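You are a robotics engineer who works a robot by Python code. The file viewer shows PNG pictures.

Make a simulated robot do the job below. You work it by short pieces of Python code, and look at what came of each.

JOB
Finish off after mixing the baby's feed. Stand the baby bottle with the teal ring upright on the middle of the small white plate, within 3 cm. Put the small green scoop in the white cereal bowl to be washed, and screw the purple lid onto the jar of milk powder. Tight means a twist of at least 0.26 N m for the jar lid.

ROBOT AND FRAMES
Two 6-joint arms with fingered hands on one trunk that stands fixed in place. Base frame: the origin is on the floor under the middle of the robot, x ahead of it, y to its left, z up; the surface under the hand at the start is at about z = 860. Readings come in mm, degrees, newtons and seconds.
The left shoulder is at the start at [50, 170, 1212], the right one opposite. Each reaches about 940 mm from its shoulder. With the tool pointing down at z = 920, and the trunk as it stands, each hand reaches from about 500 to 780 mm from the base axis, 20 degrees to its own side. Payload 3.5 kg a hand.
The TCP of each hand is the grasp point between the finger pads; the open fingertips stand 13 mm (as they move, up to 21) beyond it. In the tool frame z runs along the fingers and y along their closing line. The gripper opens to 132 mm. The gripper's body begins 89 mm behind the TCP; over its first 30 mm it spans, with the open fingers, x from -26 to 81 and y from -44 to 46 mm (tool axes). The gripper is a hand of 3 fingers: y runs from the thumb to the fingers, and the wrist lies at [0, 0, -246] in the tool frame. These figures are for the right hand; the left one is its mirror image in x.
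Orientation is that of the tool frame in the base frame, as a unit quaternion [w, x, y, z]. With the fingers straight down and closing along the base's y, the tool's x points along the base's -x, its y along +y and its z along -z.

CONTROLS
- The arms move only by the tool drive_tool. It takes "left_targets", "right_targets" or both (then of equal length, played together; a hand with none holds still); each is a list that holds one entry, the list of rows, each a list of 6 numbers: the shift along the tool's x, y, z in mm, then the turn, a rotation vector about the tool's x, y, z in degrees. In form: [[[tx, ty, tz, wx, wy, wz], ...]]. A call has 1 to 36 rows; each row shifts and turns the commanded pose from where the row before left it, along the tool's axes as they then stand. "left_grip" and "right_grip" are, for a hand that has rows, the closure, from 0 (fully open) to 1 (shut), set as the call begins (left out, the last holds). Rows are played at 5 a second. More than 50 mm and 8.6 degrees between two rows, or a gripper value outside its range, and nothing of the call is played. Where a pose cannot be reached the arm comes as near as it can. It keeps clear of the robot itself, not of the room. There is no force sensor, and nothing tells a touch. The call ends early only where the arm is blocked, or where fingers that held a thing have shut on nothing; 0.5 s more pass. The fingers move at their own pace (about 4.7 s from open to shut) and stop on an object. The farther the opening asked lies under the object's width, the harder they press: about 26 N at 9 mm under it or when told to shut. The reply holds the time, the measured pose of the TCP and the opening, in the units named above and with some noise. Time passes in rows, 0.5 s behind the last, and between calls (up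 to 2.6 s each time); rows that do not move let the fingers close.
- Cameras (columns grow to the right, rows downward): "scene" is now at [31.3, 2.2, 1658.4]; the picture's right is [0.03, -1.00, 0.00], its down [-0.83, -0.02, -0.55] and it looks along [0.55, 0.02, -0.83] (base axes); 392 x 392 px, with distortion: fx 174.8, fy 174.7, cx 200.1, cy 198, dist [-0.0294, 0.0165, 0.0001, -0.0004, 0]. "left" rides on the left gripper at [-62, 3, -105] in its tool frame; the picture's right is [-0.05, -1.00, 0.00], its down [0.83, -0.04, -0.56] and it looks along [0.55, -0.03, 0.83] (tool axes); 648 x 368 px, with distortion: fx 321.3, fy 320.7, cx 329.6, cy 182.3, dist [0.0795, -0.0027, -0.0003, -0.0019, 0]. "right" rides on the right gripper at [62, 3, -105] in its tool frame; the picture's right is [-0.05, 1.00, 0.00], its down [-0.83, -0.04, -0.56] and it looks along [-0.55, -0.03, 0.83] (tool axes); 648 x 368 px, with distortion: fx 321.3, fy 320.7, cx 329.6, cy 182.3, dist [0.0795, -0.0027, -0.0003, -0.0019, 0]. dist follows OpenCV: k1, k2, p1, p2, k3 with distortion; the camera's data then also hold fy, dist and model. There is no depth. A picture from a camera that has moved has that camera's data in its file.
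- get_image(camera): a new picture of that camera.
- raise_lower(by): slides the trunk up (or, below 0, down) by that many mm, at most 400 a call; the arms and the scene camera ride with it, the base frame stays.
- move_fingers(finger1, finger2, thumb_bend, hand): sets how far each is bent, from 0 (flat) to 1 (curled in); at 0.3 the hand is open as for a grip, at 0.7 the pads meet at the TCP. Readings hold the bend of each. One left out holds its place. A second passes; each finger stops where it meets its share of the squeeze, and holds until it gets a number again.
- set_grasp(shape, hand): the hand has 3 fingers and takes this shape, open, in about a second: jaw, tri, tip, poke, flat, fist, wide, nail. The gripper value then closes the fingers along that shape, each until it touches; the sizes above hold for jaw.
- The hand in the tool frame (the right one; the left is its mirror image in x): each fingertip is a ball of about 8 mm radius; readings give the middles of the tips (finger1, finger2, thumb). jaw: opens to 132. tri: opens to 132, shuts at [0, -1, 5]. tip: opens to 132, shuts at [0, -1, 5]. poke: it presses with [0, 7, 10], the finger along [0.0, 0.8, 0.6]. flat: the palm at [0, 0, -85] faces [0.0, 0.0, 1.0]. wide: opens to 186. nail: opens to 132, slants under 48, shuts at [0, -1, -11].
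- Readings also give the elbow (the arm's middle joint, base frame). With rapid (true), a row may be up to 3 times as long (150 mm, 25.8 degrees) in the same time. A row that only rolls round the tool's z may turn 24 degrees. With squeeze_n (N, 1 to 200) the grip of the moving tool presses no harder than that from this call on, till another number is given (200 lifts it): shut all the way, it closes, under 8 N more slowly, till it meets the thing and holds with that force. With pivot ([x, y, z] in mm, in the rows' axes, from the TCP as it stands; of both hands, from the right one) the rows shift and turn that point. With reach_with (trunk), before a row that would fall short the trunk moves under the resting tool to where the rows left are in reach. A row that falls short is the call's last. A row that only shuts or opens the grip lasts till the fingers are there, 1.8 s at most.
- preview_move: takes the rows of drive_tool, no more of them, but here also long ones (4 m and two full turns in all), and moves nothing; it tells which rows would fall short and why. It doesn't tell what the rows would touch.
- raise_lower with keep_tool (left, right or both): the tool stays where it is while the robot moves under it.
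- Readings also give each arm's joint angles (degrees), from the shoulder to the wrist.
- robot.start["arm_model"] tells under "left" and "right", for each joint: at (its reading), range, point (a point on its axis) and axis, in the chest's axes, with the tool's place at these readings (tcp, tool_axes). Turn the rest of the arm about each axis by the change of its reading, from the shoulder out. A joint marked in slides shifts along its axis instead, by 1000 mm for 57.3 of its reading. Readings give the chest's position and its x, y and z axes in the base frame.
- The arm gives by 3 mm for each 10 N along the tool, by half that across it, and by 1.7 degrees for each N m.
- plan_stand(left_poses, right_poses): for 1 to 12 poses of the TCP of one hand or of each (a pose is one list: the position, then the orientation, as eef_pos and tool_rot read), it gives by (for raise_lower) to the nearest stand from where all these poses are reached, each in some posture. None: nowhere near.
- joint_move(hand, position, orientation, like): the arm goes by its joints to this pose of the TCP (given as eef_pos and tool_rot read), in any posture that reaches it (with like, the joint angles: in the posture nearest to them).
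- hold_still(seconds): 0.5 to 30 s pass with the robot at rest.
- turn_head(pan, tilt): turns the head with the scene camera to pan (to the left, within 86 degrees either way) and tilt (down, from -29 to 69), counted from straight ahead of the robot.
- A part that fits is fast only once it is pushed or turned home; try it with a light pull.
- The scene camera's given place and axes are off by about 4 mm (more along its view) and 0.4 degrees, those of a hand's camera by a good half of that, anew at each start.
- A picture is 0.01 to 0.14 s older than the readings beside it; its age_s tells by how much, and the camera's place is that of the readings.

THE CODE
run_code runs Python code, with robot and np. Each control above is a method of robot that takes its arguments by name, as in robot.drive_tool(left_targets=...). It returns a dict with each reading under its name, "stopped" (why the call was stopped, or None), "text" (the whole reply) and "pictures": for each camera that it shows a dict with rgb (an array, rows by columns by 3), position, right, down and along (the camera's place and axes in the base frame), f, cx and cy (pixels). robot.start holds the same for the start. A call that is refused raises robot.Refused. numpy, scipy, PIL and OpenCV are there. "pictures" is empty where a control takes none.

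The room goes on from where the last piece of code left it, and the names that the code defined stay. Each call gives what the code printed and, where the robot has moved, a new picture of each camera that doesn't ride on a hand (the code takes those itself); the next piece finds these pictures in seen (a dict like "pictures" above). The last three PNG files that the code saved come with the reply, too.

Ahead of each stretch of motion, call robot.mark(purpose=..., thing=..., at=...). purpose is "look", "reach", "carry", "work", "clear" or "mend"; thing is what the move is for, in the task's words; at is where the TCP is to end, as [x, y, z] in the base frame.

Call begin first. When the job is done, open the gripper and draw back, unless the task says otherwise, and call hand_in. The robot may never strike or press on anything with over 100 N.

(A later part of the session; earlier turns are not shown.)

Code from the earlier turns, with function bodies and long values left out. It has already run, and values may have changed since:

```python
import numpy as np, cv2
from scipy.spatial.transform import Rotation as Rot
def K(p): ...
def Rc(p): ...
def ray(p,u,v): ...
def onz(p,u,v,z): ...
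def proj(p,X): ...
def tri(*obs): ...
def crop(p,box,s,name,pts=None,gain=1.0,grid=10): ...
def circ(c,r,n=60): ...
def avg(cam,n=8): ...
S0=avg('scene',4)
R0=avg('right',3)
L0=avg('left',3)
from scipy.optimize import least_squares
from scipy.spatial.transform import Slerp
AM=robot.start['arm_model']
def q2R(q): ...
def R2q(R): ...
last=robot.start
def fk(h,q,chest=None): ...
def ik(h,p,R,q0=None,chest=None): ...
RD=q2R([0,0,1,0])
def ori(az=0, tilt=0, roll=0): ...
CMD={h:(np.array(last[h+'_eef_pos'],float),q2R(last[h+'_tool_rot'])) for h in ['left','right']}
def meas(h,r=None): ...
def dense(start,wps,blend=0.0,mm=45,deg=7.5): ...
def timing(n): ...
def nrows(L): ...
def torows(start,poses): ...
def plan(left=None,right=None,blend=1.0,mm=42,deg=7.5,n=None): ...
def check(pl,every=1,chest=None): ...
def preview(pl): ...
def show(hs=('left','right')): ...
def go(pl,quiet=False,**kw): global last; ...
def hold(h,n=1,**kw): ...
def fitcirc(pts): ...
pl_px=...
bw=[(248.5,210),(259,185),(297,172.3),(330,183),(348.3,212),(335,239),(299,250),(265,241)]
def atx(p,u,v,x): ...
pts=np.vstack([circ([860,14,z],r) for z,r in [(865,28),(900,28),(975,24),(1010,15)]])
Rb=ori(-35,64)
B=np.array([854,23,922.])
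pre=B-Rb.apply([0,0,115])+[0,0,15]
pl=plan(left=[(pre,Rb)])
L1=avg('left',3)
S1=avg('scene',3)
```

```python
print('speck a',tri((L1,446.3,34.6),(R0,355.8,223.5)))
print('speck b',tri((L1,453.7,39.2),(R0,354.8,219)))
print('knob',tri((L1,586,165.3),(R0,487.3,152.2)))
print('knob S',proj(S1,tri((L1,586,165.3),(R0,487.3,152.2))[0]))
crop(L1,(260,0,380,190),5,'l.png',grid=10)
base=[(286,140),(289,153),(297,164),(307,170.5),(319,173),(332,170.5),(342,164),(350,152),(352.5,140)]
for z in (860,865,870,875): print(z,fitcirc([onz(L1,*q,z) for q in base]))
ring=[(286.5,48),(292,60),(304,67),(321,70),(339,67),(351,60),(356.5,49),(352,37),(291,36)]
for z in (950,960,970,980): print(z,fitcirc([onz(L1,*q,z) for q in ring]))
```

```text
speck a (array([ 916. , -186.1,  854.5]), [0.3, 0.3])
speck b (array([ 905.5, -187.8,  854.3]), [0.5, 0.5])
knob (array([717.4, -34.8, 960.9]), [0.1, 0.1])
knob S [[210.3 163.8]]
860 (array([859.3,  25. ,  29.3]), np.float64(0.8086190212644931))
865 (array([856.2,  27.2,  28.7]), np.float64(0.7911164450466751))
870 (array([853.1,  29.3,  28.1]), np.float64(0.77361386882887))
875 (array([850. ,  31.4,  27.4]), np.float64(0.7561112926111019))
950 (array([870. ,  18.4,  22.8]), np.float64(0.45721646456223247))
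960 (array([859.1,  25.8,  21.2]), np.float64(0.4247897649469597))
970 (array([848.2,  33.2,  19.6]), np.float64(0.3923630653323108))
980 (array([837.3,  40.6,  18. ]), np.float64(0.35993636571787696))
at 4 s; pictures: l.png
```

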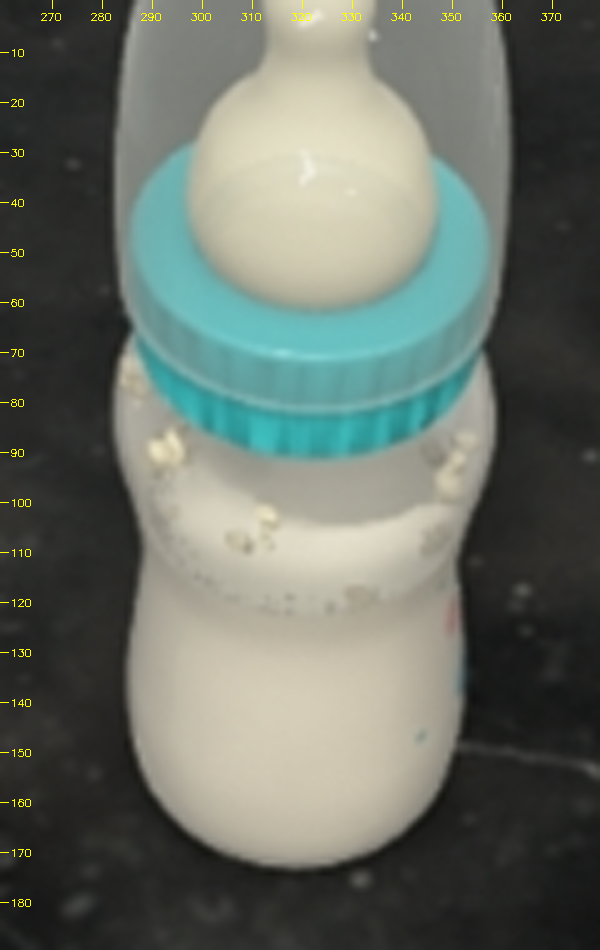

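```python
c=[856,26.5]
pts=np.vstack([circ([*c,z],r) for z,r in [(862,27),(875,28),(890,26.5),(905,24),(930,27),(945,21),(961,21)]])
crop(R0,(440,160,540,280),7,'r.png',pts=proj(R0,pts))
crop(L1,(260,0,380,190),5,'l.png',pts=proj(L1,pts))
# plate outline in the scene picture
def contour(p,box,fn,s=8):
    x0,y0,x1,y1=box; im=cv2.resize(p['rgb'][y0:y1,x0:x1].astype(np.float32),None,fx=s,fy=s,interpolation=cv2.INTER_CUBIC)
    m=fn(im).astype(np.uint8); cs,_=cv2.findContours(m,cv2.RETR_EXTERNAL,cv2.CHAIN_APPROX_NONE); cc=max(cs,key=cv2.contourArea)[:,0].astype(float)
    return (cc+.5)/s-.5+[x0,y0]
cp=contour(S1,(108,152,150,186),lambda im:im[...,0]>115)
for z in (865,875): print('plate',z,fitcirc([onz(S1,*q,z) for q in cp[::5]]))
```

```text
plate 865 (array([762.6, 458.7, 103. ]), np.float64(0.8974068393070374))
plate 875 (array([753.4, 452.9, 101.7]), np.float64(0.8860959388872353))
at 4 s; pictures: r.png, l.png
```

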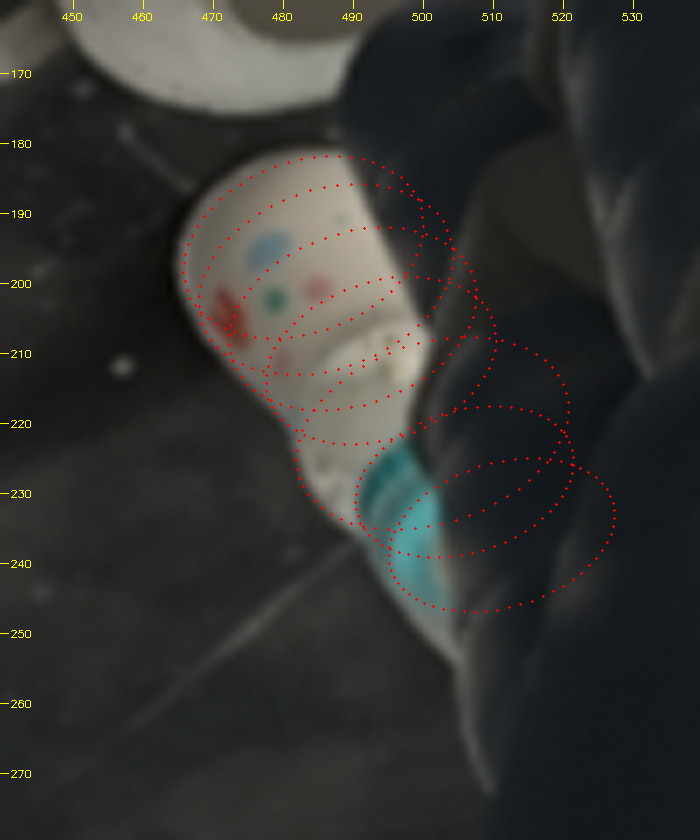

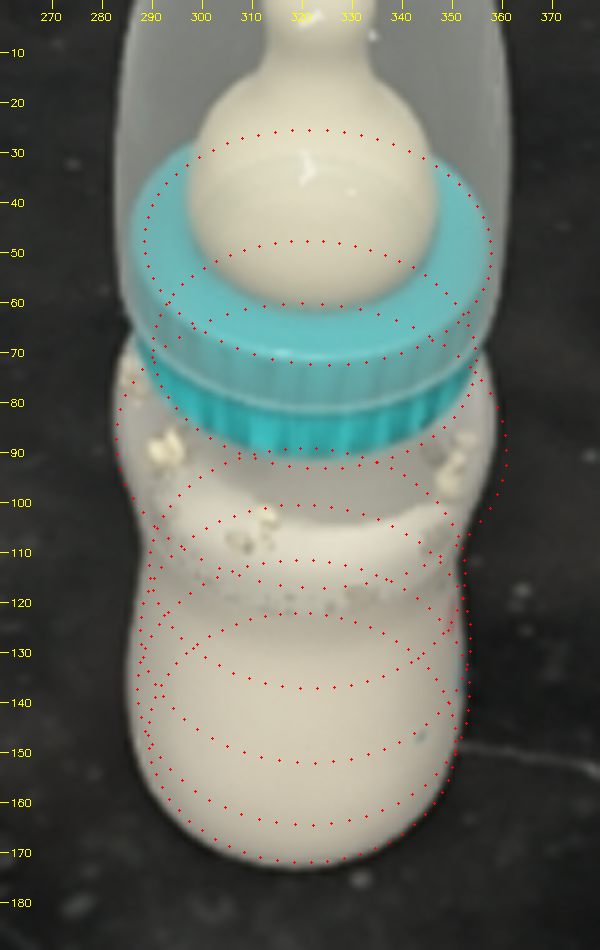

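```python
Rb=ori(-35,72)
B=np.array([857,27,911.])-Rb.apply([0,0,1])
pl=plan(left=[(B-Rb.apply([0,0,50]),Rb),(B,Rb)],mm=28)
check(pl,3)
robot.mark(purpose='reach',thing='baby bottle with the teal ring',at=B.tolist())
go(pl)
L2=avg('left',1)
hold('left',1,left_grip=0.8,squeeze_n=16)
L3=avg('left',1)
crop(L2,(0,0,648,368),2,'l.png',grid=20);crop(L3,(0,0,648,368),2,'l2.png',grid=20)
```

```text
left 0 [774.5  79.3 980.8] [  3.9  76.9   0.    8.   65.9 -38.6  10.8] 
left 3 [816.5  54.6 931.9] [  1.8  70.9   0.   11.   84.1 -34.8  -6.5] 
left 6 [856.2  27.5 911.3] [ -0.7  70.    0.   13.5  87.7 -32.4  -9.2] 
t 5.6 stopped None chest [-1.9, -0.1, 1211.3]
left [856.3  25.7 913.4] err [ 0.1 -1.8  2.1] rot err [0.08, 0.16, -0.1] w 104.2 bend [0.38, 0.38, 0.39] tips [[-12.3, 61.0, 5.2], [12.0, 60.0, 4.8], [-0.1, -61.2, 4.3]] q [-0.9, 70.2, 0.0, 13.3, 87.0, -32.3, -8.4]
t 7.5 stopped None chest [-1.9, -0.1, 1211.4]
left [856.7  25.5 913.6] err [ 0.5 -2.   2.3] rot err [0.1, 0.15, 0.05] w 38.8 bend [0.62, 0.59, 0.56] tips [[-11.9, 22.4, 5.3], [12.0, 25.6, 5.4], [-0.2, -31.5, 3.8]] q [-0.9, 70.3, 0.0, 13.3, 86.9, -32.3, -8.3]
at 8 s; pictures: scene, l.png, l2.png
```

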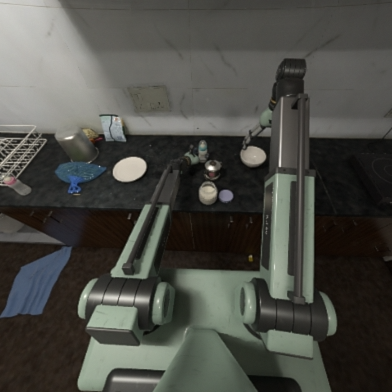

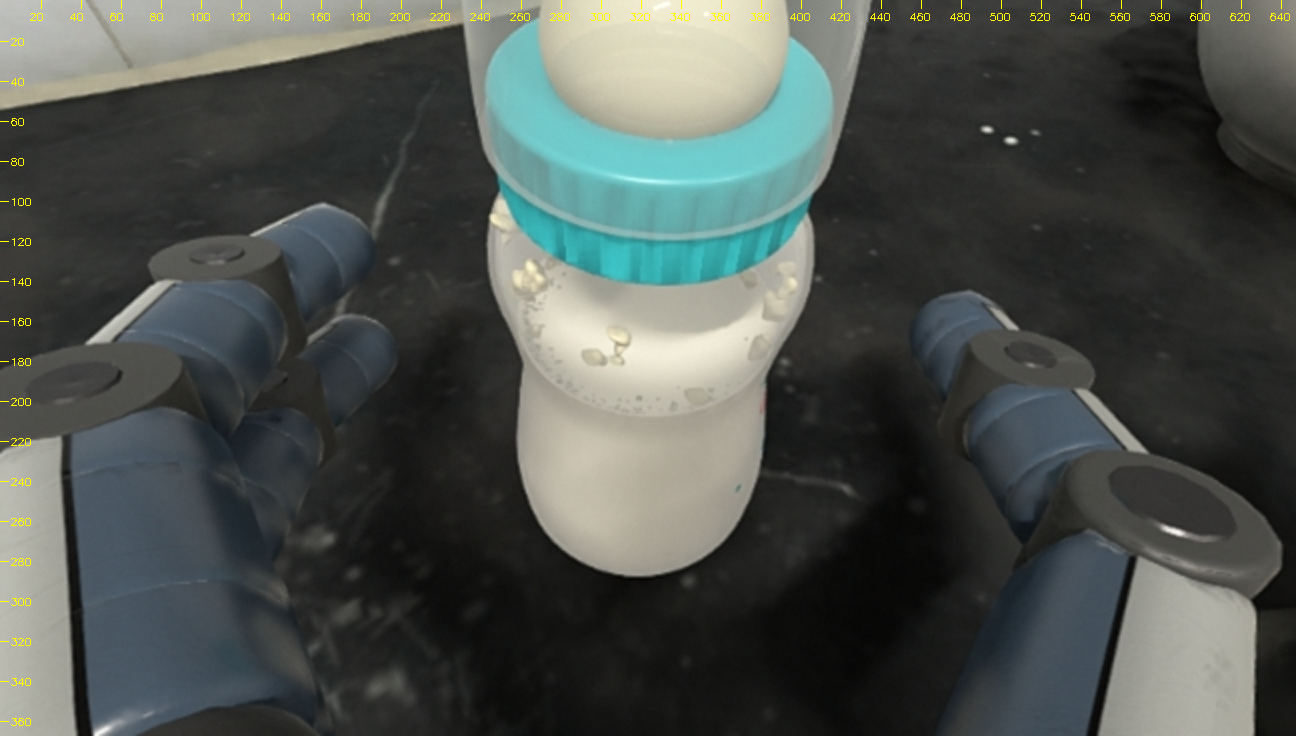

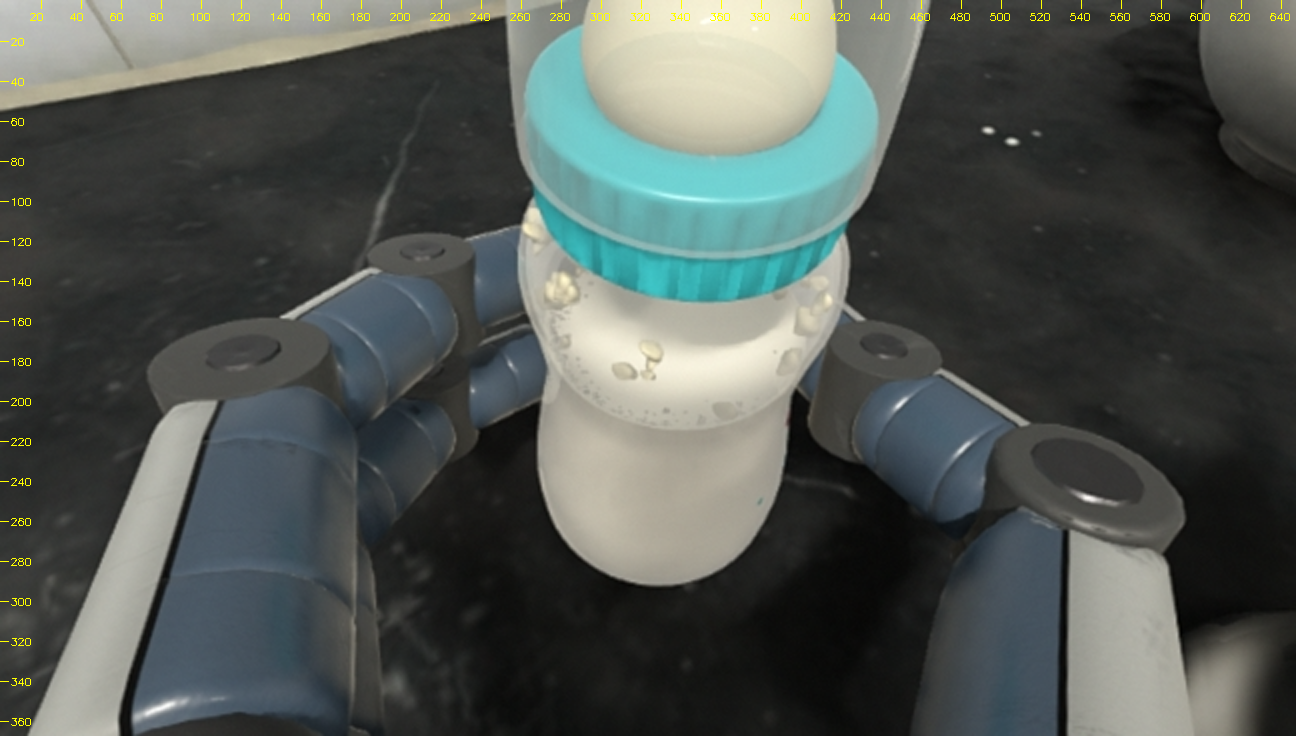

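```python
dS=np.array([2.1,-1.1])
print('plate',fitcirc([onz(S1,*(q-dS),873) for q in cp[::5]]))
PL=fitcirc([onz(S1,*(q-dS),873) for q in cp[::5]])[0][:2]
Rp=ori(-8,72)
off=np.array([0,-3,-1.])  # bottle axis in tool frame
Pp=np.array([*PL,911+6.])-Rp.apply(off)*[1,1,0]
pl=plan(left=[(B+[-5,10,65],Rb),(Pp+[5,-25,62],Rp),(Pp+[0,0,28],Rp)],mm=38)
check(pl,3)
robot.mark(purpose='carry',thing='baby bottle with the teal ring',at=Pp.tolist())
go(pl)
L4=avg('left',2);S4=avg('scene',2)
crop(L4,(0,0,648,368),2,'l.png',grid=20);crop(S4,(80,120,280,220),7,'s.png',grid=10)
```

```text
plate (array([745.9, 464.6, 101.3]), np.float64(0.7518605750782619))
left 0 [855.2  29.5 924.1] [ -0.5  71.    0.   13.2  86.1 -32.7  -7.3] 
left 3 [839.7  84.9 976.6] [  3.8  75.    0.   11.2  80.  -34.2  -0.4] 
left 6 [813.3 192.7 977.3] [ 12.3  74.3   0.    9.6  80.8 -35.4  -1.9] 
left 9 [787.  300.5 978.1] [ 21.3  74.1   0.    8.9  81.1 -37.1  -2.8] 
left 12 [760.7 408.2 978.6] [ 30.2  74.2   0.    9.1  80.7 -38.7  -2.9] 
left 15 [747.3 467.4 945. ] [ 35.3  71.5   0.   10.5  83.5 -41.   -7.7] 
t 11.2 stopped None chest [-1.9, 0.5, 1211.3]
left [747.  465.8 947.9] err [-0.3 -1.6  2.9] rot err [-0.21, 0.04, -0.1] w 38.8 bend [0.62, 0.59, 0.56] tips [[-11.9, 22.4, 5.3], [12.0, 25.6, 5.4], [-0.2, -31.5, 3.8]] q [35.4, 71.8, 0.0, 10.3, 83.2, -41.2, -7.1]
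at 11 s; pictures: scene, l.png, s.png
```

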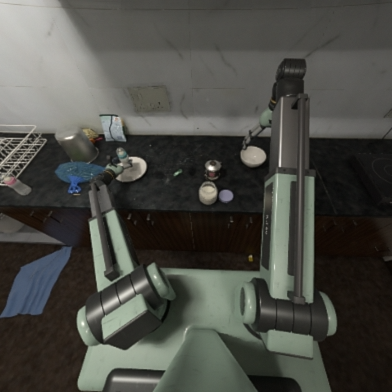

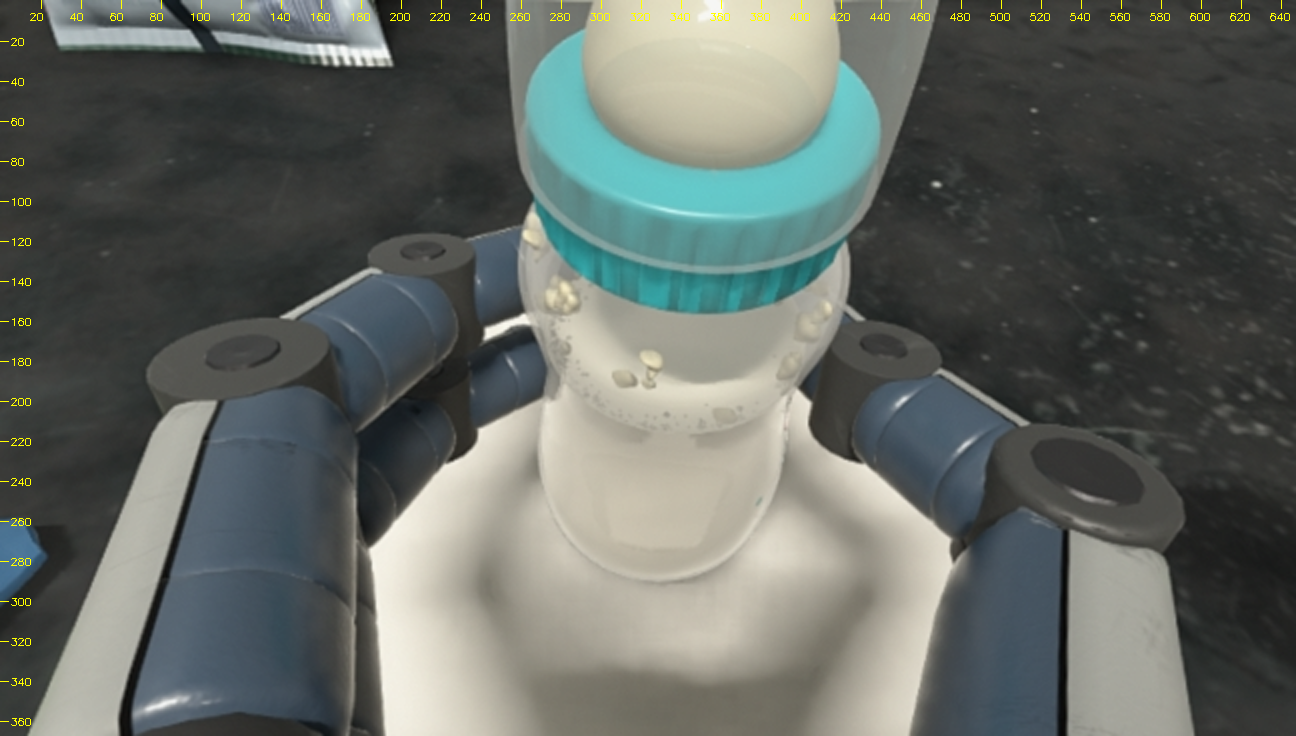

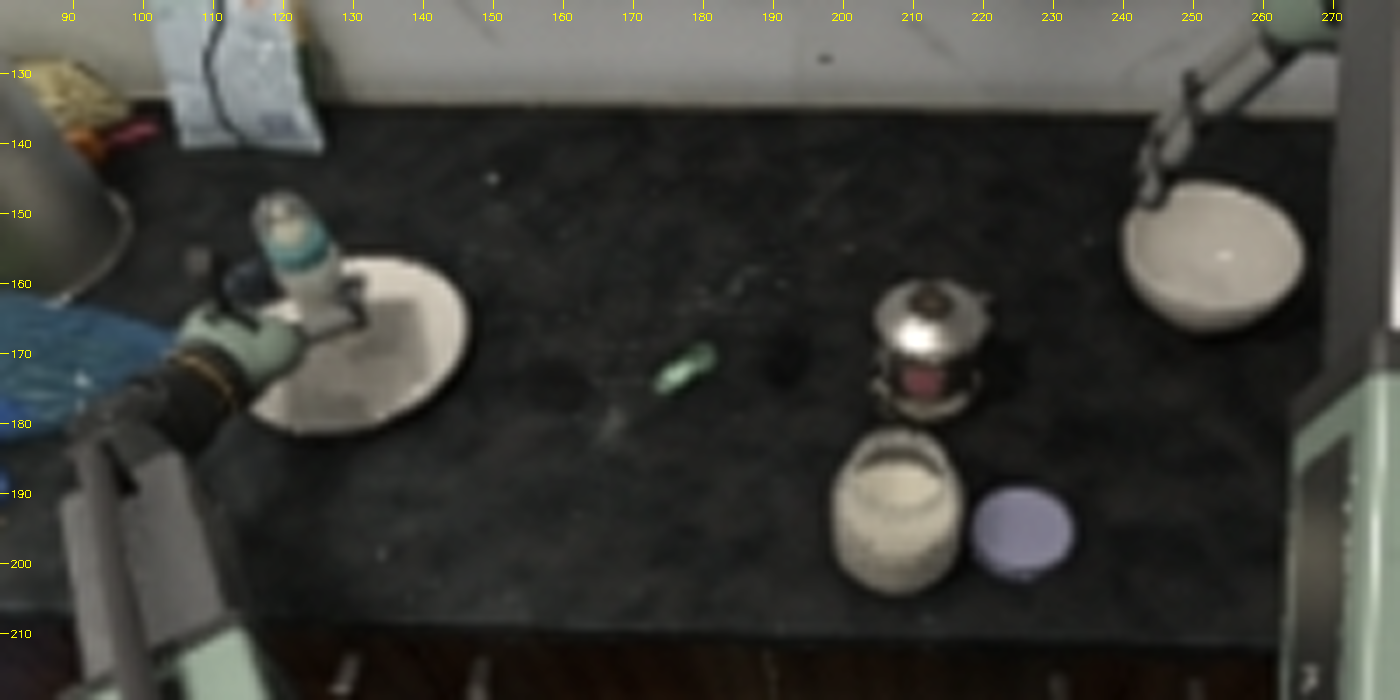

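```python
X=onz(L4,468,91.5,855);print(X,proj(S4,X), onz(S4,149.9,145,855))
print(onz(L4,250,160,873), np.linalg.norm(onz(L4,250,160,873)[:2]-PL))
crop(L4,(180,100,500,368),4,'l.png',grid=20,pts=proj(L4,np.vstack([circ([*PL,873],101.3,200),circ([*PL,861],3)])))
print('specks',tri((L2,493.3,64.3),(R0,355.8,223.5),(L1,446.3,34.6)),tri((L2,505.2,70),(R0,354.8,219),(L1,453.7,39.2)))
print(tri((L2,425,245),(L1,379,153.5)))
```

```text
[910.5 307.3 855. ] [[157.9 153.1]] [990.1 376.4 855. ]
[820.7 508.1 873. ] 86.53219574123186
specks (array([ 916.7, -186.2,  854.1]), [0.7, 0.6, 0.5]) (array([ 906.1, -187.9,  854. ]), [0.6, 0.7, 0.5])
(array([824.9, -16.4, 855.5]), [0.3, 0.3])
at 11 s; pictures: l.png
```

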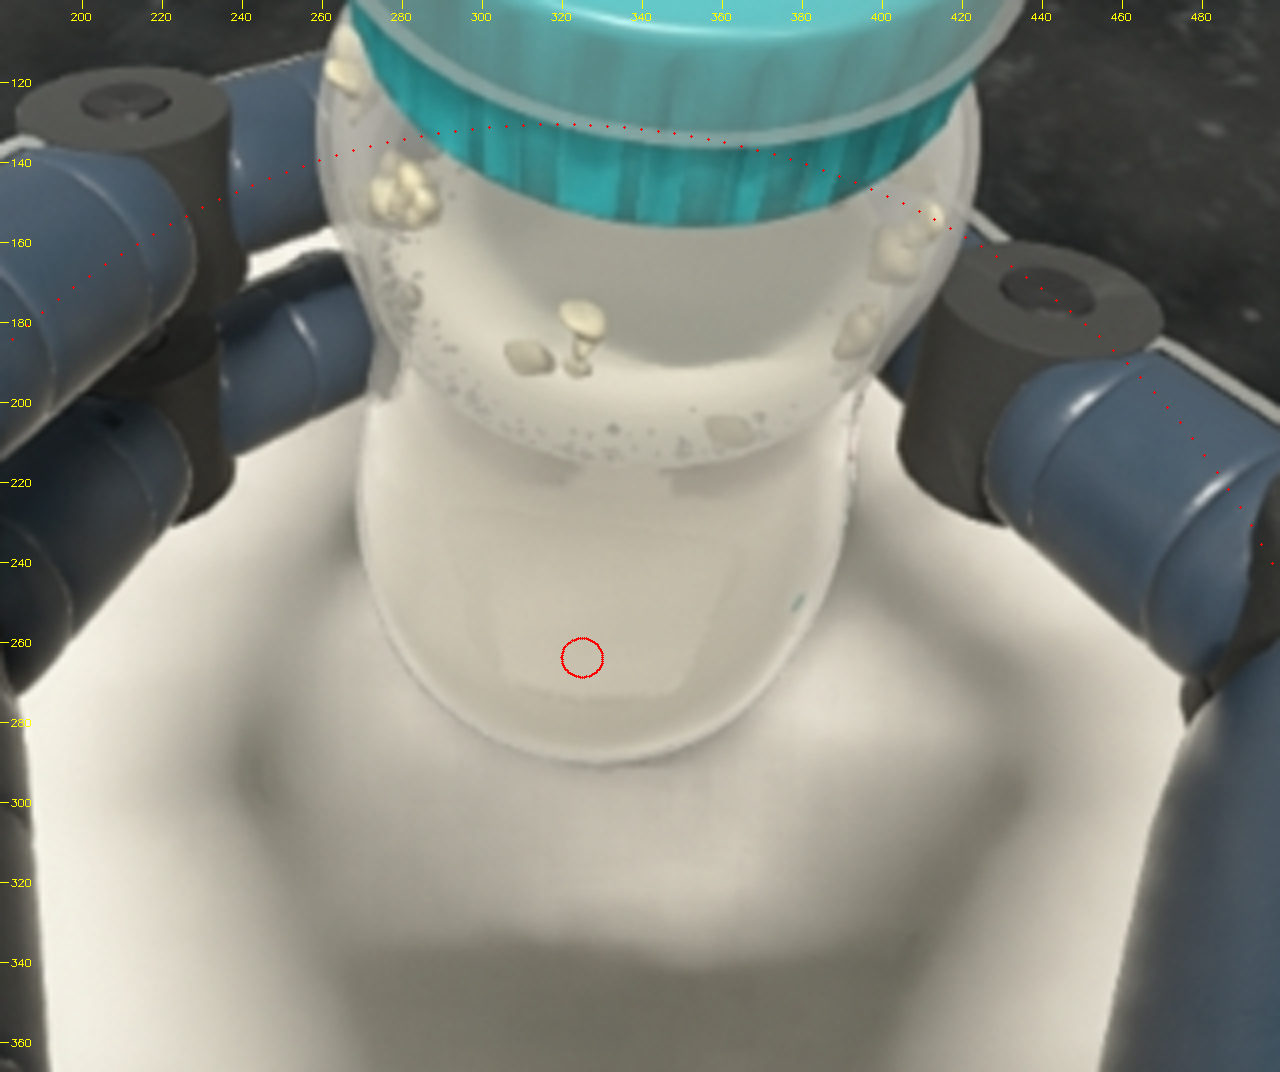

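```python
for a,b in [((195.5,32),(125.9,141.1)),((29,24),(105.3,140.9))]:
    for z in (855,865,875): X=onz(L4,*a,z);print(X,proj(S1,X)[0]+dS,b)
```

```text
[1025.   570.4  855. ] [125.7 140.3] (125.9, 141.1)
[1005.6  565.6  865. ] [125.1 140.9] (125.9, 141.1)
[986.2 560.8 875. ] [124.4 141.6] (125.9, 141.1)
[1030.   721.1  855. ] [105.  139.5] (105.3, 140.9)
[1010.3  708.   865. ] [105.2 140.2] (105.3, 140.9)
[990.7 695.  875. ] [105.4 140.9] (105.3, 140.9)
at 11 s; pictures: none, as the robot has not moved
```

```python
Pp=np.array([745.5,467.5,916.])
robot.mark(purpose='carry',thing='baby bottle with the teal ring',at=Pp.tolist())
go(plan(left=[(Pp,Rp)],mm=9))
L5=avg('left',2)
crop(L5,(0,0,648,368),2,'l.png',grid=20)
def shift(a,b,box,m=25):
    x0,y0,x1,y1=box;A=cv2.cvtColor(a['rgb'],cv2.COLOR_RGB2GRAY).astype(np.float32);Bm=cv2.cvtColor(b['rgb'],cv2.COLOR_RGB2GRAY).astype(np.float32)
    X0=max(x0-m,0);Y0=max(y0-m,0)
    r=cv2.matchTemplate(Bm[Y0:y1+m,X0:x1+m],A[y0:y1,x0:x1],cv2.TM_CCOEFF_NORMED);_,mx,_,l=cv2.minMaxLoc(r);return l[0]+X0-x0,l[1]+Y0-y0,round(mx,2)
print(shift(L4,L5,(300,60,410,160)),shift(L3,L5,(300,60,410,160)))
```

```text
t 12.8 stopped None chest [-2.2, 0.4, 1211.4]
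left [744.9 465.9 919.2] err [-0.6 -1.6  3.2] rot err [-0.28, 0.05, -0.0] w 38.8 bend [0.62, 0.59, 0.56] tips [[-11.9, 22.4, 5.3], [12.0, 25.6, 5.4], [-0.2, -31.5, 3.8]] q [35.3, 69.2, 0.0, 10.7, 86.2, -40.8, -11.0]
(0, -9, 0.95) (0, -2, 0.93)
at 13 s; pictures: scene, l.png
```

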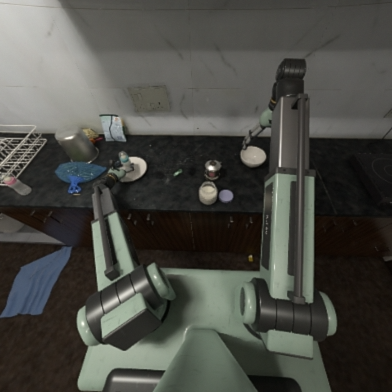

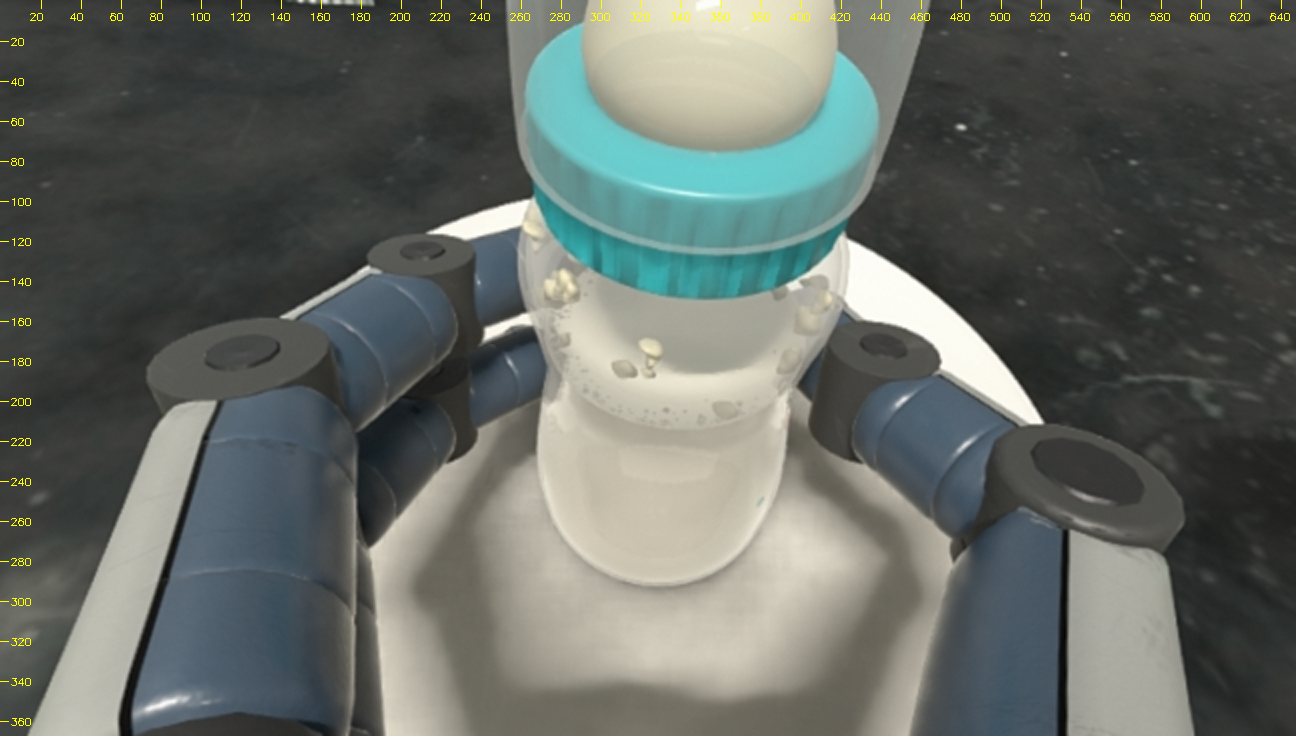

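```python
rim=[(215,114.5),(235,106),(262,98.5),(425,114),(450,129),(475,150),(500,178),(521,210)]
for z in (868,873,878): print(z,fitcirc([onz(L5,*q,z) for q in rim]))
print('scoop cup',tri((S0,179.7-2.1,170.5+1.1),(R0,603,127.5)))
print('scoop tip',tri((S0,173.3-2.1,175.2+1.1),(R0,639,102)))
for z in (860,870,880,890): print(z,onz(R0,603,127.5,z),onz(R0,639,102,z),fitcirc([onz(L1,*q,z) for q in [(217,367),(222,359),(231,353.5),(240,352),(251,355),(258,362),(260.5,367)]]))
cc=fitcirc([onz(L5,*q,873) for q in rim])[0]
if np.hypot(cc[0]-744,cc[1]-463)<15:
    back=Pp-Rp.apply([0,0,105])+[0,0,20]
    robot.mark(purpose='clear',thing='baby bottle with the teal ring',at=back.tolist())
    hold('left',1,left_grip=0.35)
    go(plan(left=[(back,Rp)],mm=32),left_grip=0.0)
    L6=avg('left',2);S6=avg('scene',2)
    crop(L6,(0,0,648,368),2,'l.png',grid=20);crop(S6,(80,120,280,220),7,'s.png',grid=10)
crop(R0,(578,90,648,145),14,'r.png')
```

```text
868 (array([759.5, 459.9, 101.7]), np.float64(0.6474503768069352))
873 (array([756.2, 460.6,  98.1]), np.float64(0.6247008906225782))
878 (array([752.9, 461.3,  94.5]), np.float64(0.6019514044382156))
scoop cup (array([737.2, 157.3, 871.1]), [1.0, 1.0])
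scoop tip (array([706.5, 193.4, 862.9]), [1.1, 1.1])
860 [743.7 167.7 860. ] [708.7 197.1 860. ] (array([738.2, 161. ,  14.6]), np.float64(0.2519622313598266))
870 [738.7 159.2 870. ] [704.5 187.9 870. ] (array([737.2, 159.3,  13.9]), np.float64(0.24105477545681991))
880 [733.7 150.6 880. ] [700.3 178.7 880. ] (array([736.3, 157.7,  13.3]), np.float64(0.2301473195539473))
890 [728.8 142.1 890. ] [696.1 169.6 890. ] (array([735.4, 156. ,  12.7]), np.float64(0.2192398636505087))
t 14.2 stopped None chest [-2.1, 0.4, 1211.3]
left [745.1 465.  918.3] err [-0.4 -2.5  2.3] rot err [-0.16, 0.04, 0.22] w 84.8 bend [0.44, 0.44, 0.44] tips [[-11.7, 50.6, 6.0], [11.7, 51.2, 4.3], [-0.4, -52.3, 3.5]] q [35.4, 69.1, 0.0, 10.7, 86.2, -40.9, -11.1]
t 15.8 stopped None chest [-2.3, 0.4, 1211.3]
left [645.3 480.  972. ] err [-1.3 -1.4  3.6] rot err [-0.19, 0.04, 0.06] w 130.6 bend [0.3, 0.3, 0.31] tips [[-12.0, 74.2, 5.4], [11.9, 74.1, 4.8], [0.6, -74.1, 3.1]] q [43.2, 72.0, 0.0, 6.1, 81.6, -48.5, -8.2]
at 16 s; pictures: scene, l.png, s.png, r.png
```

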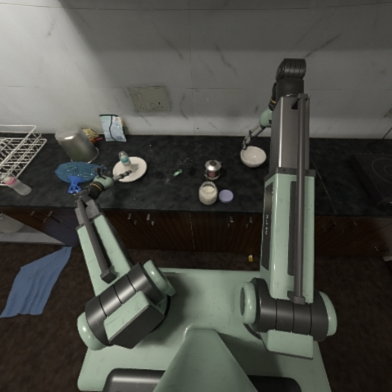

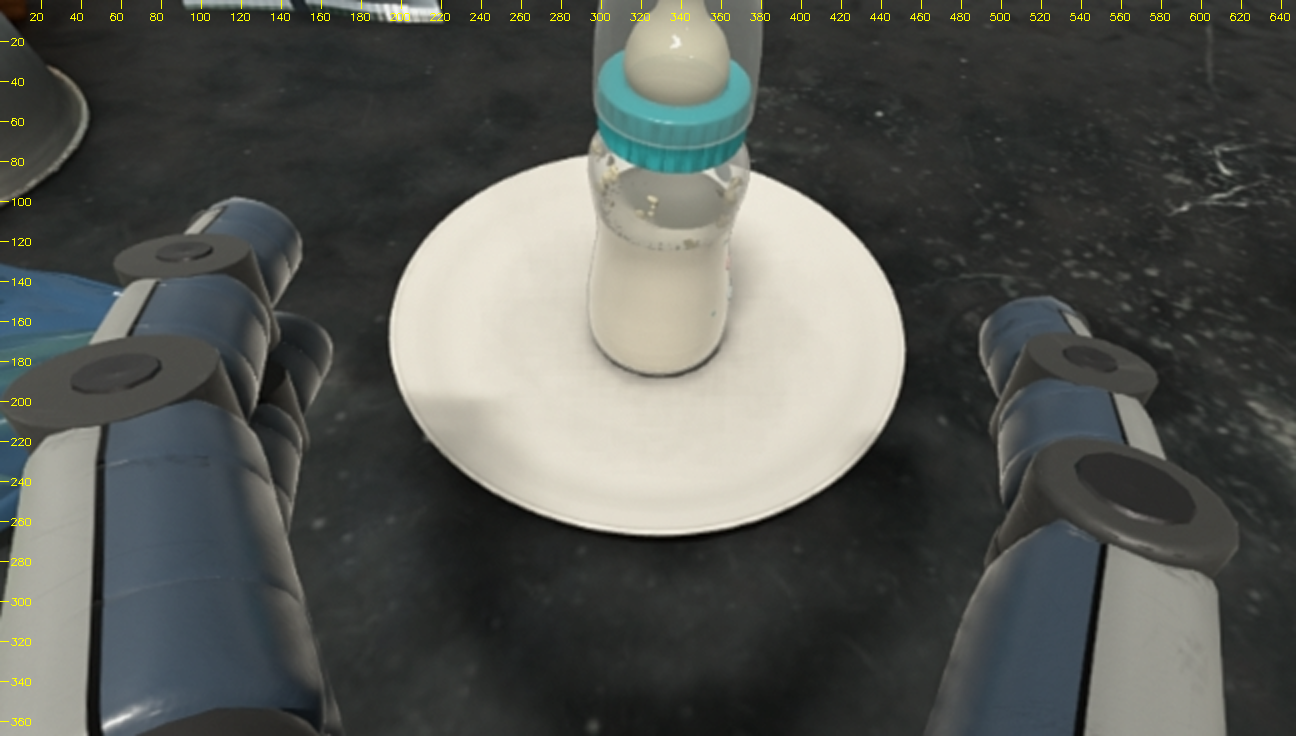

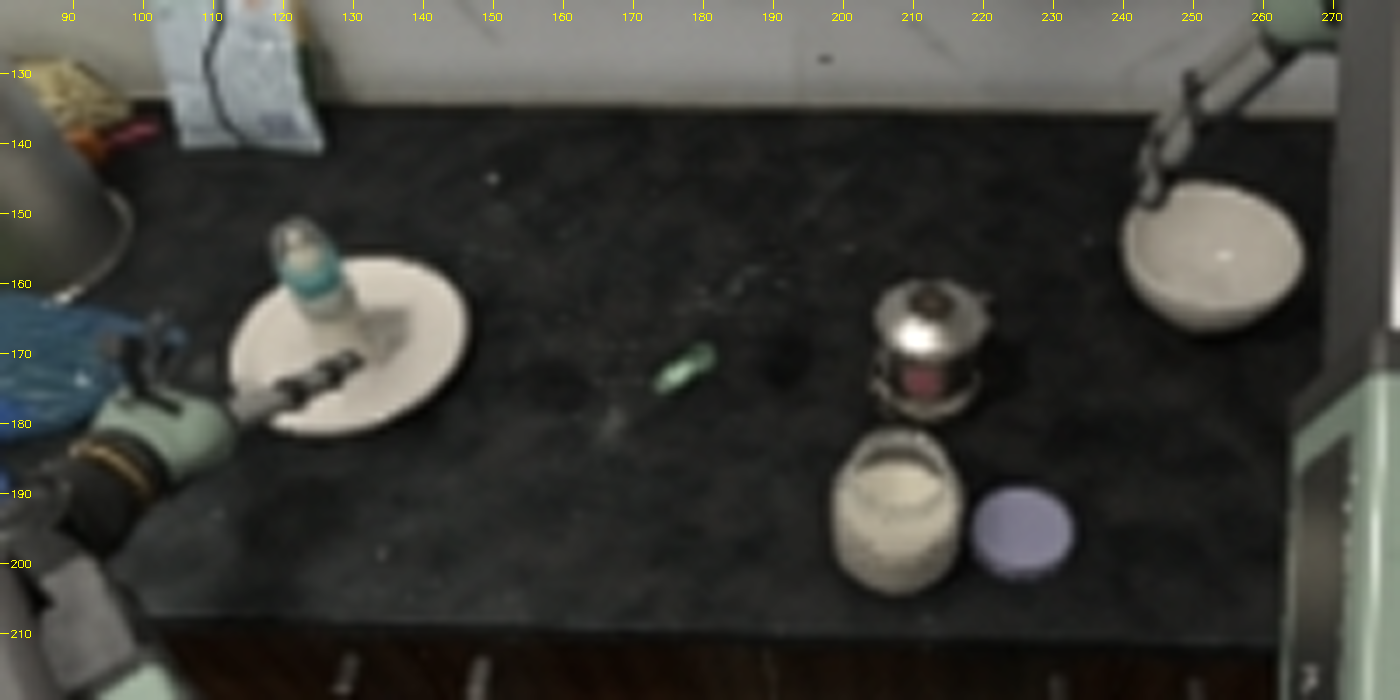

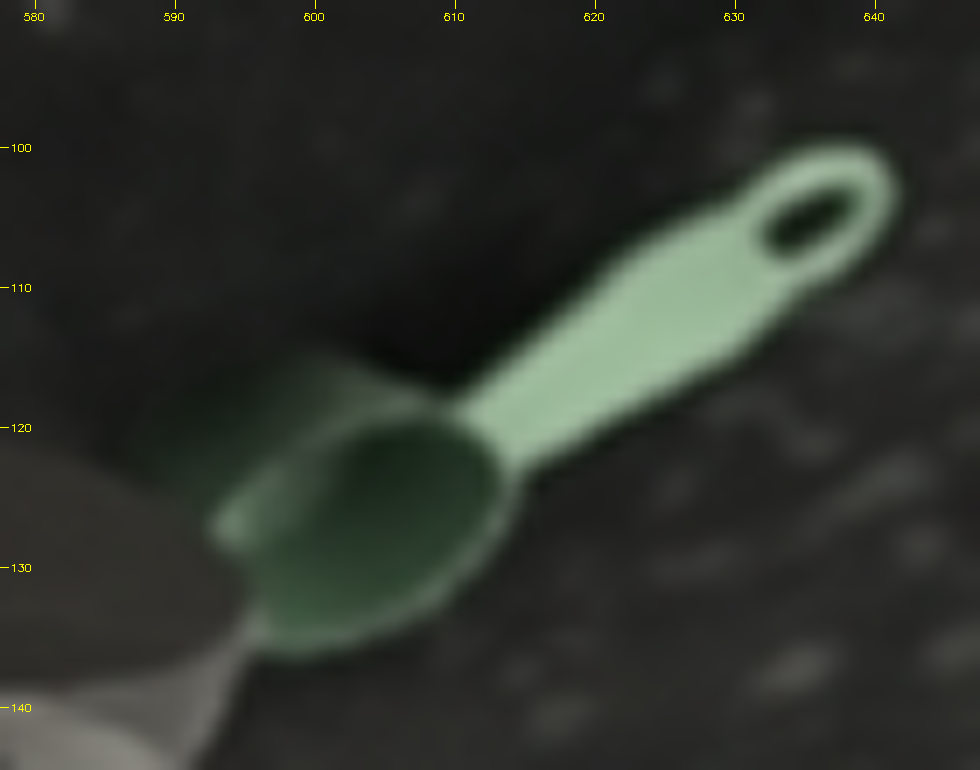

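```python
cp6=contour(L6,(185,70,460,275),lambda im:im[...,0]>130,4)
cp6=cp6[(cp6[:,1]>100)|(cp6[:,0]<285)|(cp6[:,0]>385)]
for z in (868,873,878): print(z,fitcirc([onz(L6,*q,z) for q in cp6[::10]]))
print('bottle',fitcirc([onz(L6,*q,865) for q in [(294.5,158),(297,170),(306,180),(317,185),(330,186.5),(343,184),(355,176),(362,163)]]))
def lean(az,t,yaw):
    # straight down, yawed by yaw about the vertical, then leaned by t toward azimuth az
    ax=np.array([np.sin(np.radians(az)),-np.cos(np.radians(az)),0])
    return Rot.from_rotvec(ax*np.radians(t))*ori(yaw)
Rs=lean(-1,20,-22)
C=np.array([736,156,871.])
print(Rs.as_matrix().round(2).tolist(), ik('right',C,Rs))
for t in [(12,19,5),(-12,19,5),(0,-22,4)]: print(Rs.apply(t))
pre=C-Rs.apply([0,0,65])
pl=plan(right=[(pre+[-12,-25,55],Rs),(pre,Rs)]);check(pl,3)
preview(plan(right=[(pre+[-12,-25,55],Rs),(pre,Rs),(C,Rs)]))
```

```text
868 (array([753.9, 463.9, 103.9]), np.float64(0.2652793576177212))
873 (array([749.1, 464.7, 101.3]), np.float64(0.25844930206628525))
878 (array([744.3, 465.5,  98.6]), np.float64(0.25161924651484396))
bottle (array([744.1, 463.3,  27.8]), np.float64(0.3209075680324128))
[[-0.87, 0.35, 0.34], [0.37, 0.93, -0.01], [-0.32, 0.12, -0.94]] [-28.4  80.9   0.   15.8 -10.8 -63.8 -36.2]
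[-2.  22.1 -6.2]
[18.9 13.1  1.5]
[ -6.4 -20.4  -6.5]
right 0 [ 585.6 -205.6 1194.4] [   3.8  113.1    0.     9.4    0.  -112.4  -93.1] 
right 3 [ 616.6 -115.7 1139.1] [  -5.4  107.5    0.     8.8    0.1 -101.6  -78.2] 
right 6 [ 650.4  -17.6 1078.8] [-15.1 100.7   0.    9.4  -2.3 -89.4 -62.6] 
right 9 [ 684.2   80.4 1018.4] [-23.8  93.9   0.   11.4  -6.8 -78.2 -46.9] 
right 12 [711.  150.7 944.6] [-29.1  86.9   0.   14.  -10.5 -69.7 -36.8] 
right 13 [713.8 156.4 932.1] [-29.4  85.8   0.   14.3 -10.7 -68.8 -36.2] 
every row is in reach
right fingertips at the last pose, as now bent (base frame): [[754.0, 229.0, 874.0], [775.0, 220.0, 882.0], [712.0, 86.0, 860.0]]
at 16 s; pictures: scene
```

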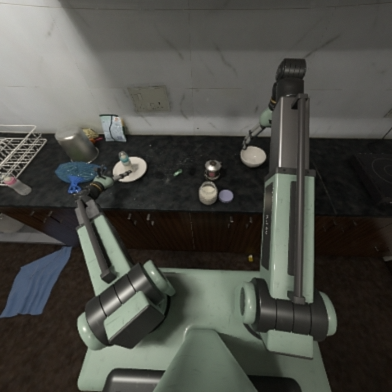

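```python
robot.mark(purpose='reach',thing='small green scoop',at=C.tolist())
go(pl,right_grip=0.62)
R1=avg('right',3)
crop(R1,(0,0,648,368),2,'r.png',grid=20)
crop(R1,(260,10,460,170),6,'r2.png',grid=10)
```

```text
t 19.7 stopped None chest [0.3, 1.0, 1211.6]
right [716.1 158.  934.6] err [2.3 1.6 2.5] rot err [-0.15, -0.08, -0.03] w 49.6 bend [0.55, 0.55, 0.55] tips [[12.1, 33.4, 5.1], [-11.3, 33.5, 4.6], [-0.4, -33.3, 3.9]] q [-29.4, 86.2, 0.0, 14.2, -10.7, -69.0, -36.3]
at 20 s; pictures: scene, r.png, r2.png
```

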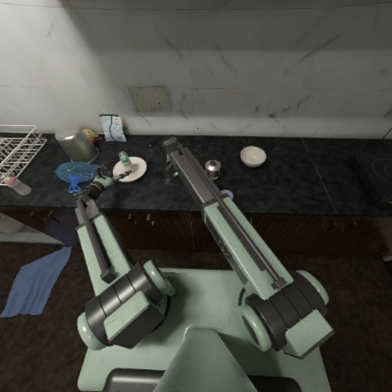

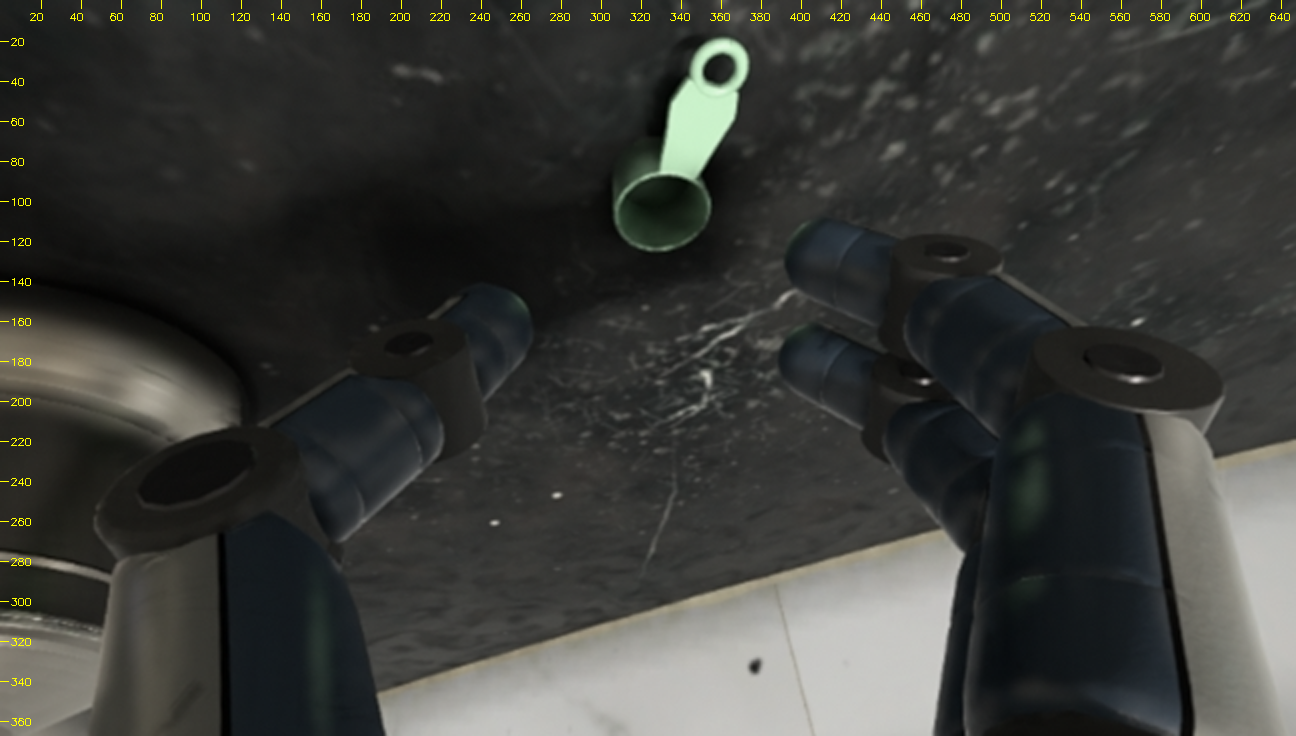

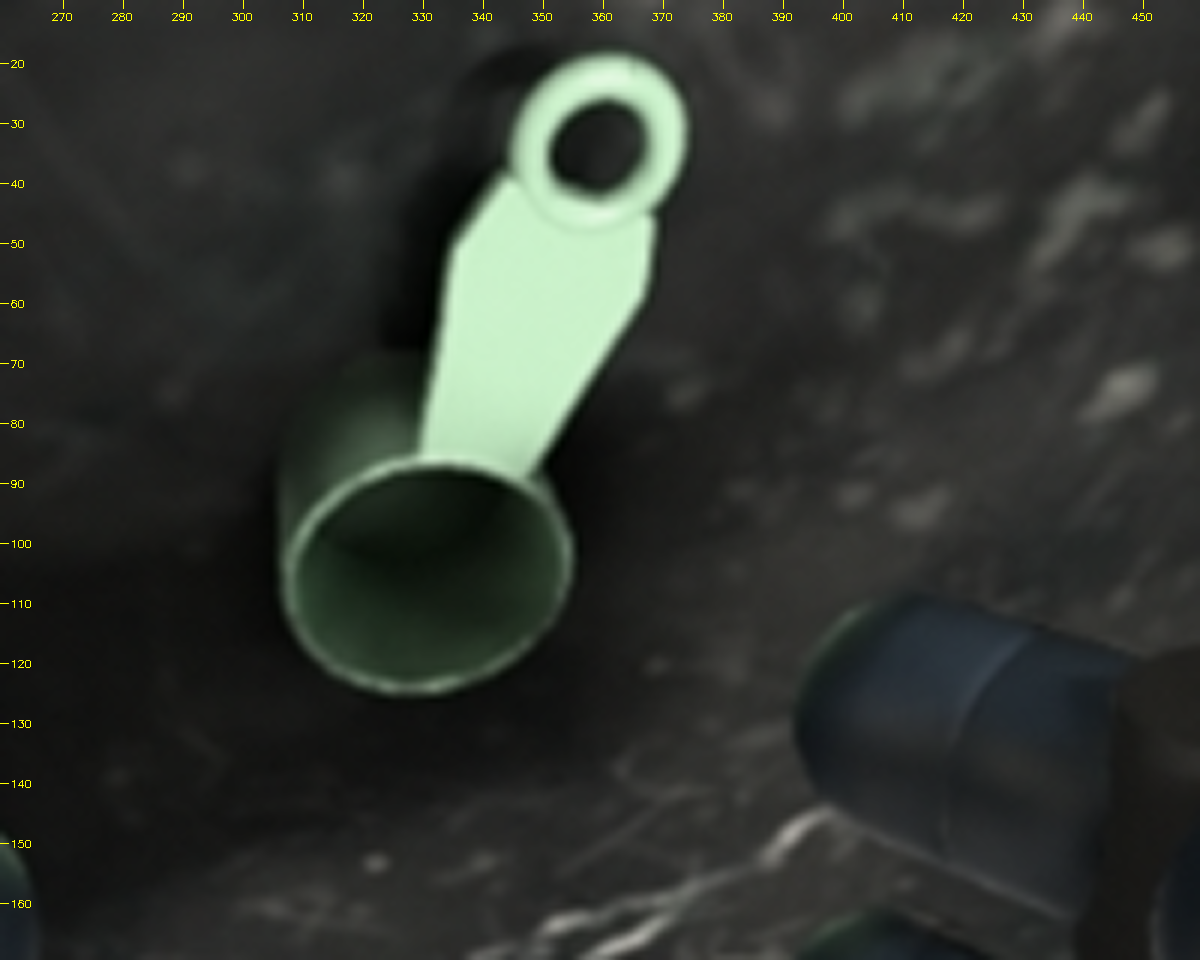

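```python
print('cup',tri((R1,330.8,105.2),(R0,603.2,127.2)))
print('hole',tri((R1,359.5,34),(R0,635.3,105.3)))
rim=[(307.3,106),(313,93),(322,87.7),(333,86),(347,90.5),(354.3,102),(351,113),(341,121),(328,124),(314,119.5)]
for z in (870,875,880): print(z,fitcirc([onz(R1,*q,z) for q in rim]))
print('speck',tri((R1,322.2,153.3),(L1,244.5,282.5)))
print('speck2',tri((R1,568.5,160.5),(L1,22,159.5)))
print('speck3',tri((R1,353.5,189),(L1,209,228)))
print('speck4',tri((R1,246.8,261),(R0,457,211.8)))
```

```text
cup (array([737.4, 157.1, 872.9]), [0.5, 0.5])
hole (array([708.6, 184.2, 871.9]), [0.5, 0.5])
870 (array([740.8, 156.4,  13.1]), np.float64(0.21163402113509525))
875 (array([736.8, 157.4,  12.6]), np.float64(0.20419259985761373))
880 (array([732.8, 158.3,  12.2]), np.float64(0.1967511785801863))
speck (array([787. , 132.5, 856.7]), [0.8, 0.8])
speck2 (array([987.1, 288.7, 822.3]), [46.0, 46.0])
speck3 (array([837.2, 137. , 858.7]), [0.3, 0.3])
speck4 (array([895.5,  -6.8, 855.7]), [0.1, 0.1])
at 20 s; pictures: none, as the robot has not moved
```

```python
T=np.array([737.2,158.9,870.5]); err=np.array([2.3,1.6,2.3])
robot.mark(purpose='reach',thing='small green scoop',at=T.tolist())
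go(plan(right=[(T-err,Rs)],mm=20),right_grip=0.70)
R2=avg('right',1)
hold('right',1,right_grip=0.92,squeeze_n=8)
R3=avg('right',1)
crop(R2,(160,20,500,240),3,'r.png',grid=20);crop(R3,(160,20,500,240),3,'r2.png',grid=20)
```

```text
t 21.4 stopped None chest [-2.0, -0.2, 1211.4]
right [735.6 156.6 877.2] err [ 0.7 -0.7  9. ] rot err [-0.44, 0.21, -0.08] w 41.4 bend [0.58, 0.58, 0.57] tips [[12.3, 27.3, 4.3], [-11.5, 27.7, 4.6], [0.9, -27.6, 2.8]] q [-28.7, 81.5, 0.0, 15.7, -11.2, -64.8, -35.9]
t: 23.6
left_eef_pos: [646.6, 480.4, 972.9]
left_tool_rot: [0.586, 0.054, 0.807, -0.042]
left_gripper_width: 130.6
left_shape: jaw
left_bend: [0.3, 0.3, 0.31]
left_fingertips: [[-12.0, 74.2, 5.4], [11.9, 74.1, 4.8], [0.6, -74.1, 3.1]]
left_joint angles: [43.2, 72.0, 0.0, 6.0, 81.5, -48.5, -8.2]
left_elbow: [342.3, 447.3, 1081.9]
right_eef_pos: [738.1, 159.0, 875.9]
right_tool_rot: [0.172, 0.191, 0.966, 0.036]
right_gripper_width: 10.3
right_shape: jaw
right_bend: [0.7, 0.7, 0.68]
right_fingertips: [[12.4, 10.0, 2.7], [-11.9, 8.2, 3.0], [0.0, -7.0, 1.3]]
right_joint angles: [-28.5, 81.4, 0.0, 15.7, -10.5, -63.7, -36.1]
right_elbow: [566.5, 108.8, 1119.4]
right joints allow a turn about the tool's z of: [200.0, -130.0]
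trunk travel left (down, up): [-697.0, 13.0]
chest position: [-0.2, 2.0, 1211.1]
chest axes: [[1.0, 0.0, -0.0001], [0.0, 1.0, -0.0008], [0.0001, 0.0008, 1.0]]
head pan, tilt: [1.6, 56.6]
stopped in row 1 (right hand): the held thing left the tool; the commanded pose is now the measured one
t 23.6 stopped stopped in row 1 (right hand): the held thing left the tool; the commanded pose is now the measured one chest [-0.2, 2.0, 1211.1]
right [738.1 159.  875.9] err [3.2 1.7 7.7] rot err [0.69, -0.24, -0.25] w 10.3 bend [0.7, 0.7, 0.68] tips [[12.4, 10.0, 2.7], [-11.9, 8.2, 3.0], [0.0, -7.0, 1.3]] q [-28.5, 81.4, 0.0, 15.7, -10.5, -63.7, -36.1]
at 24 s; pictures: scene, r.png, r2.png
```

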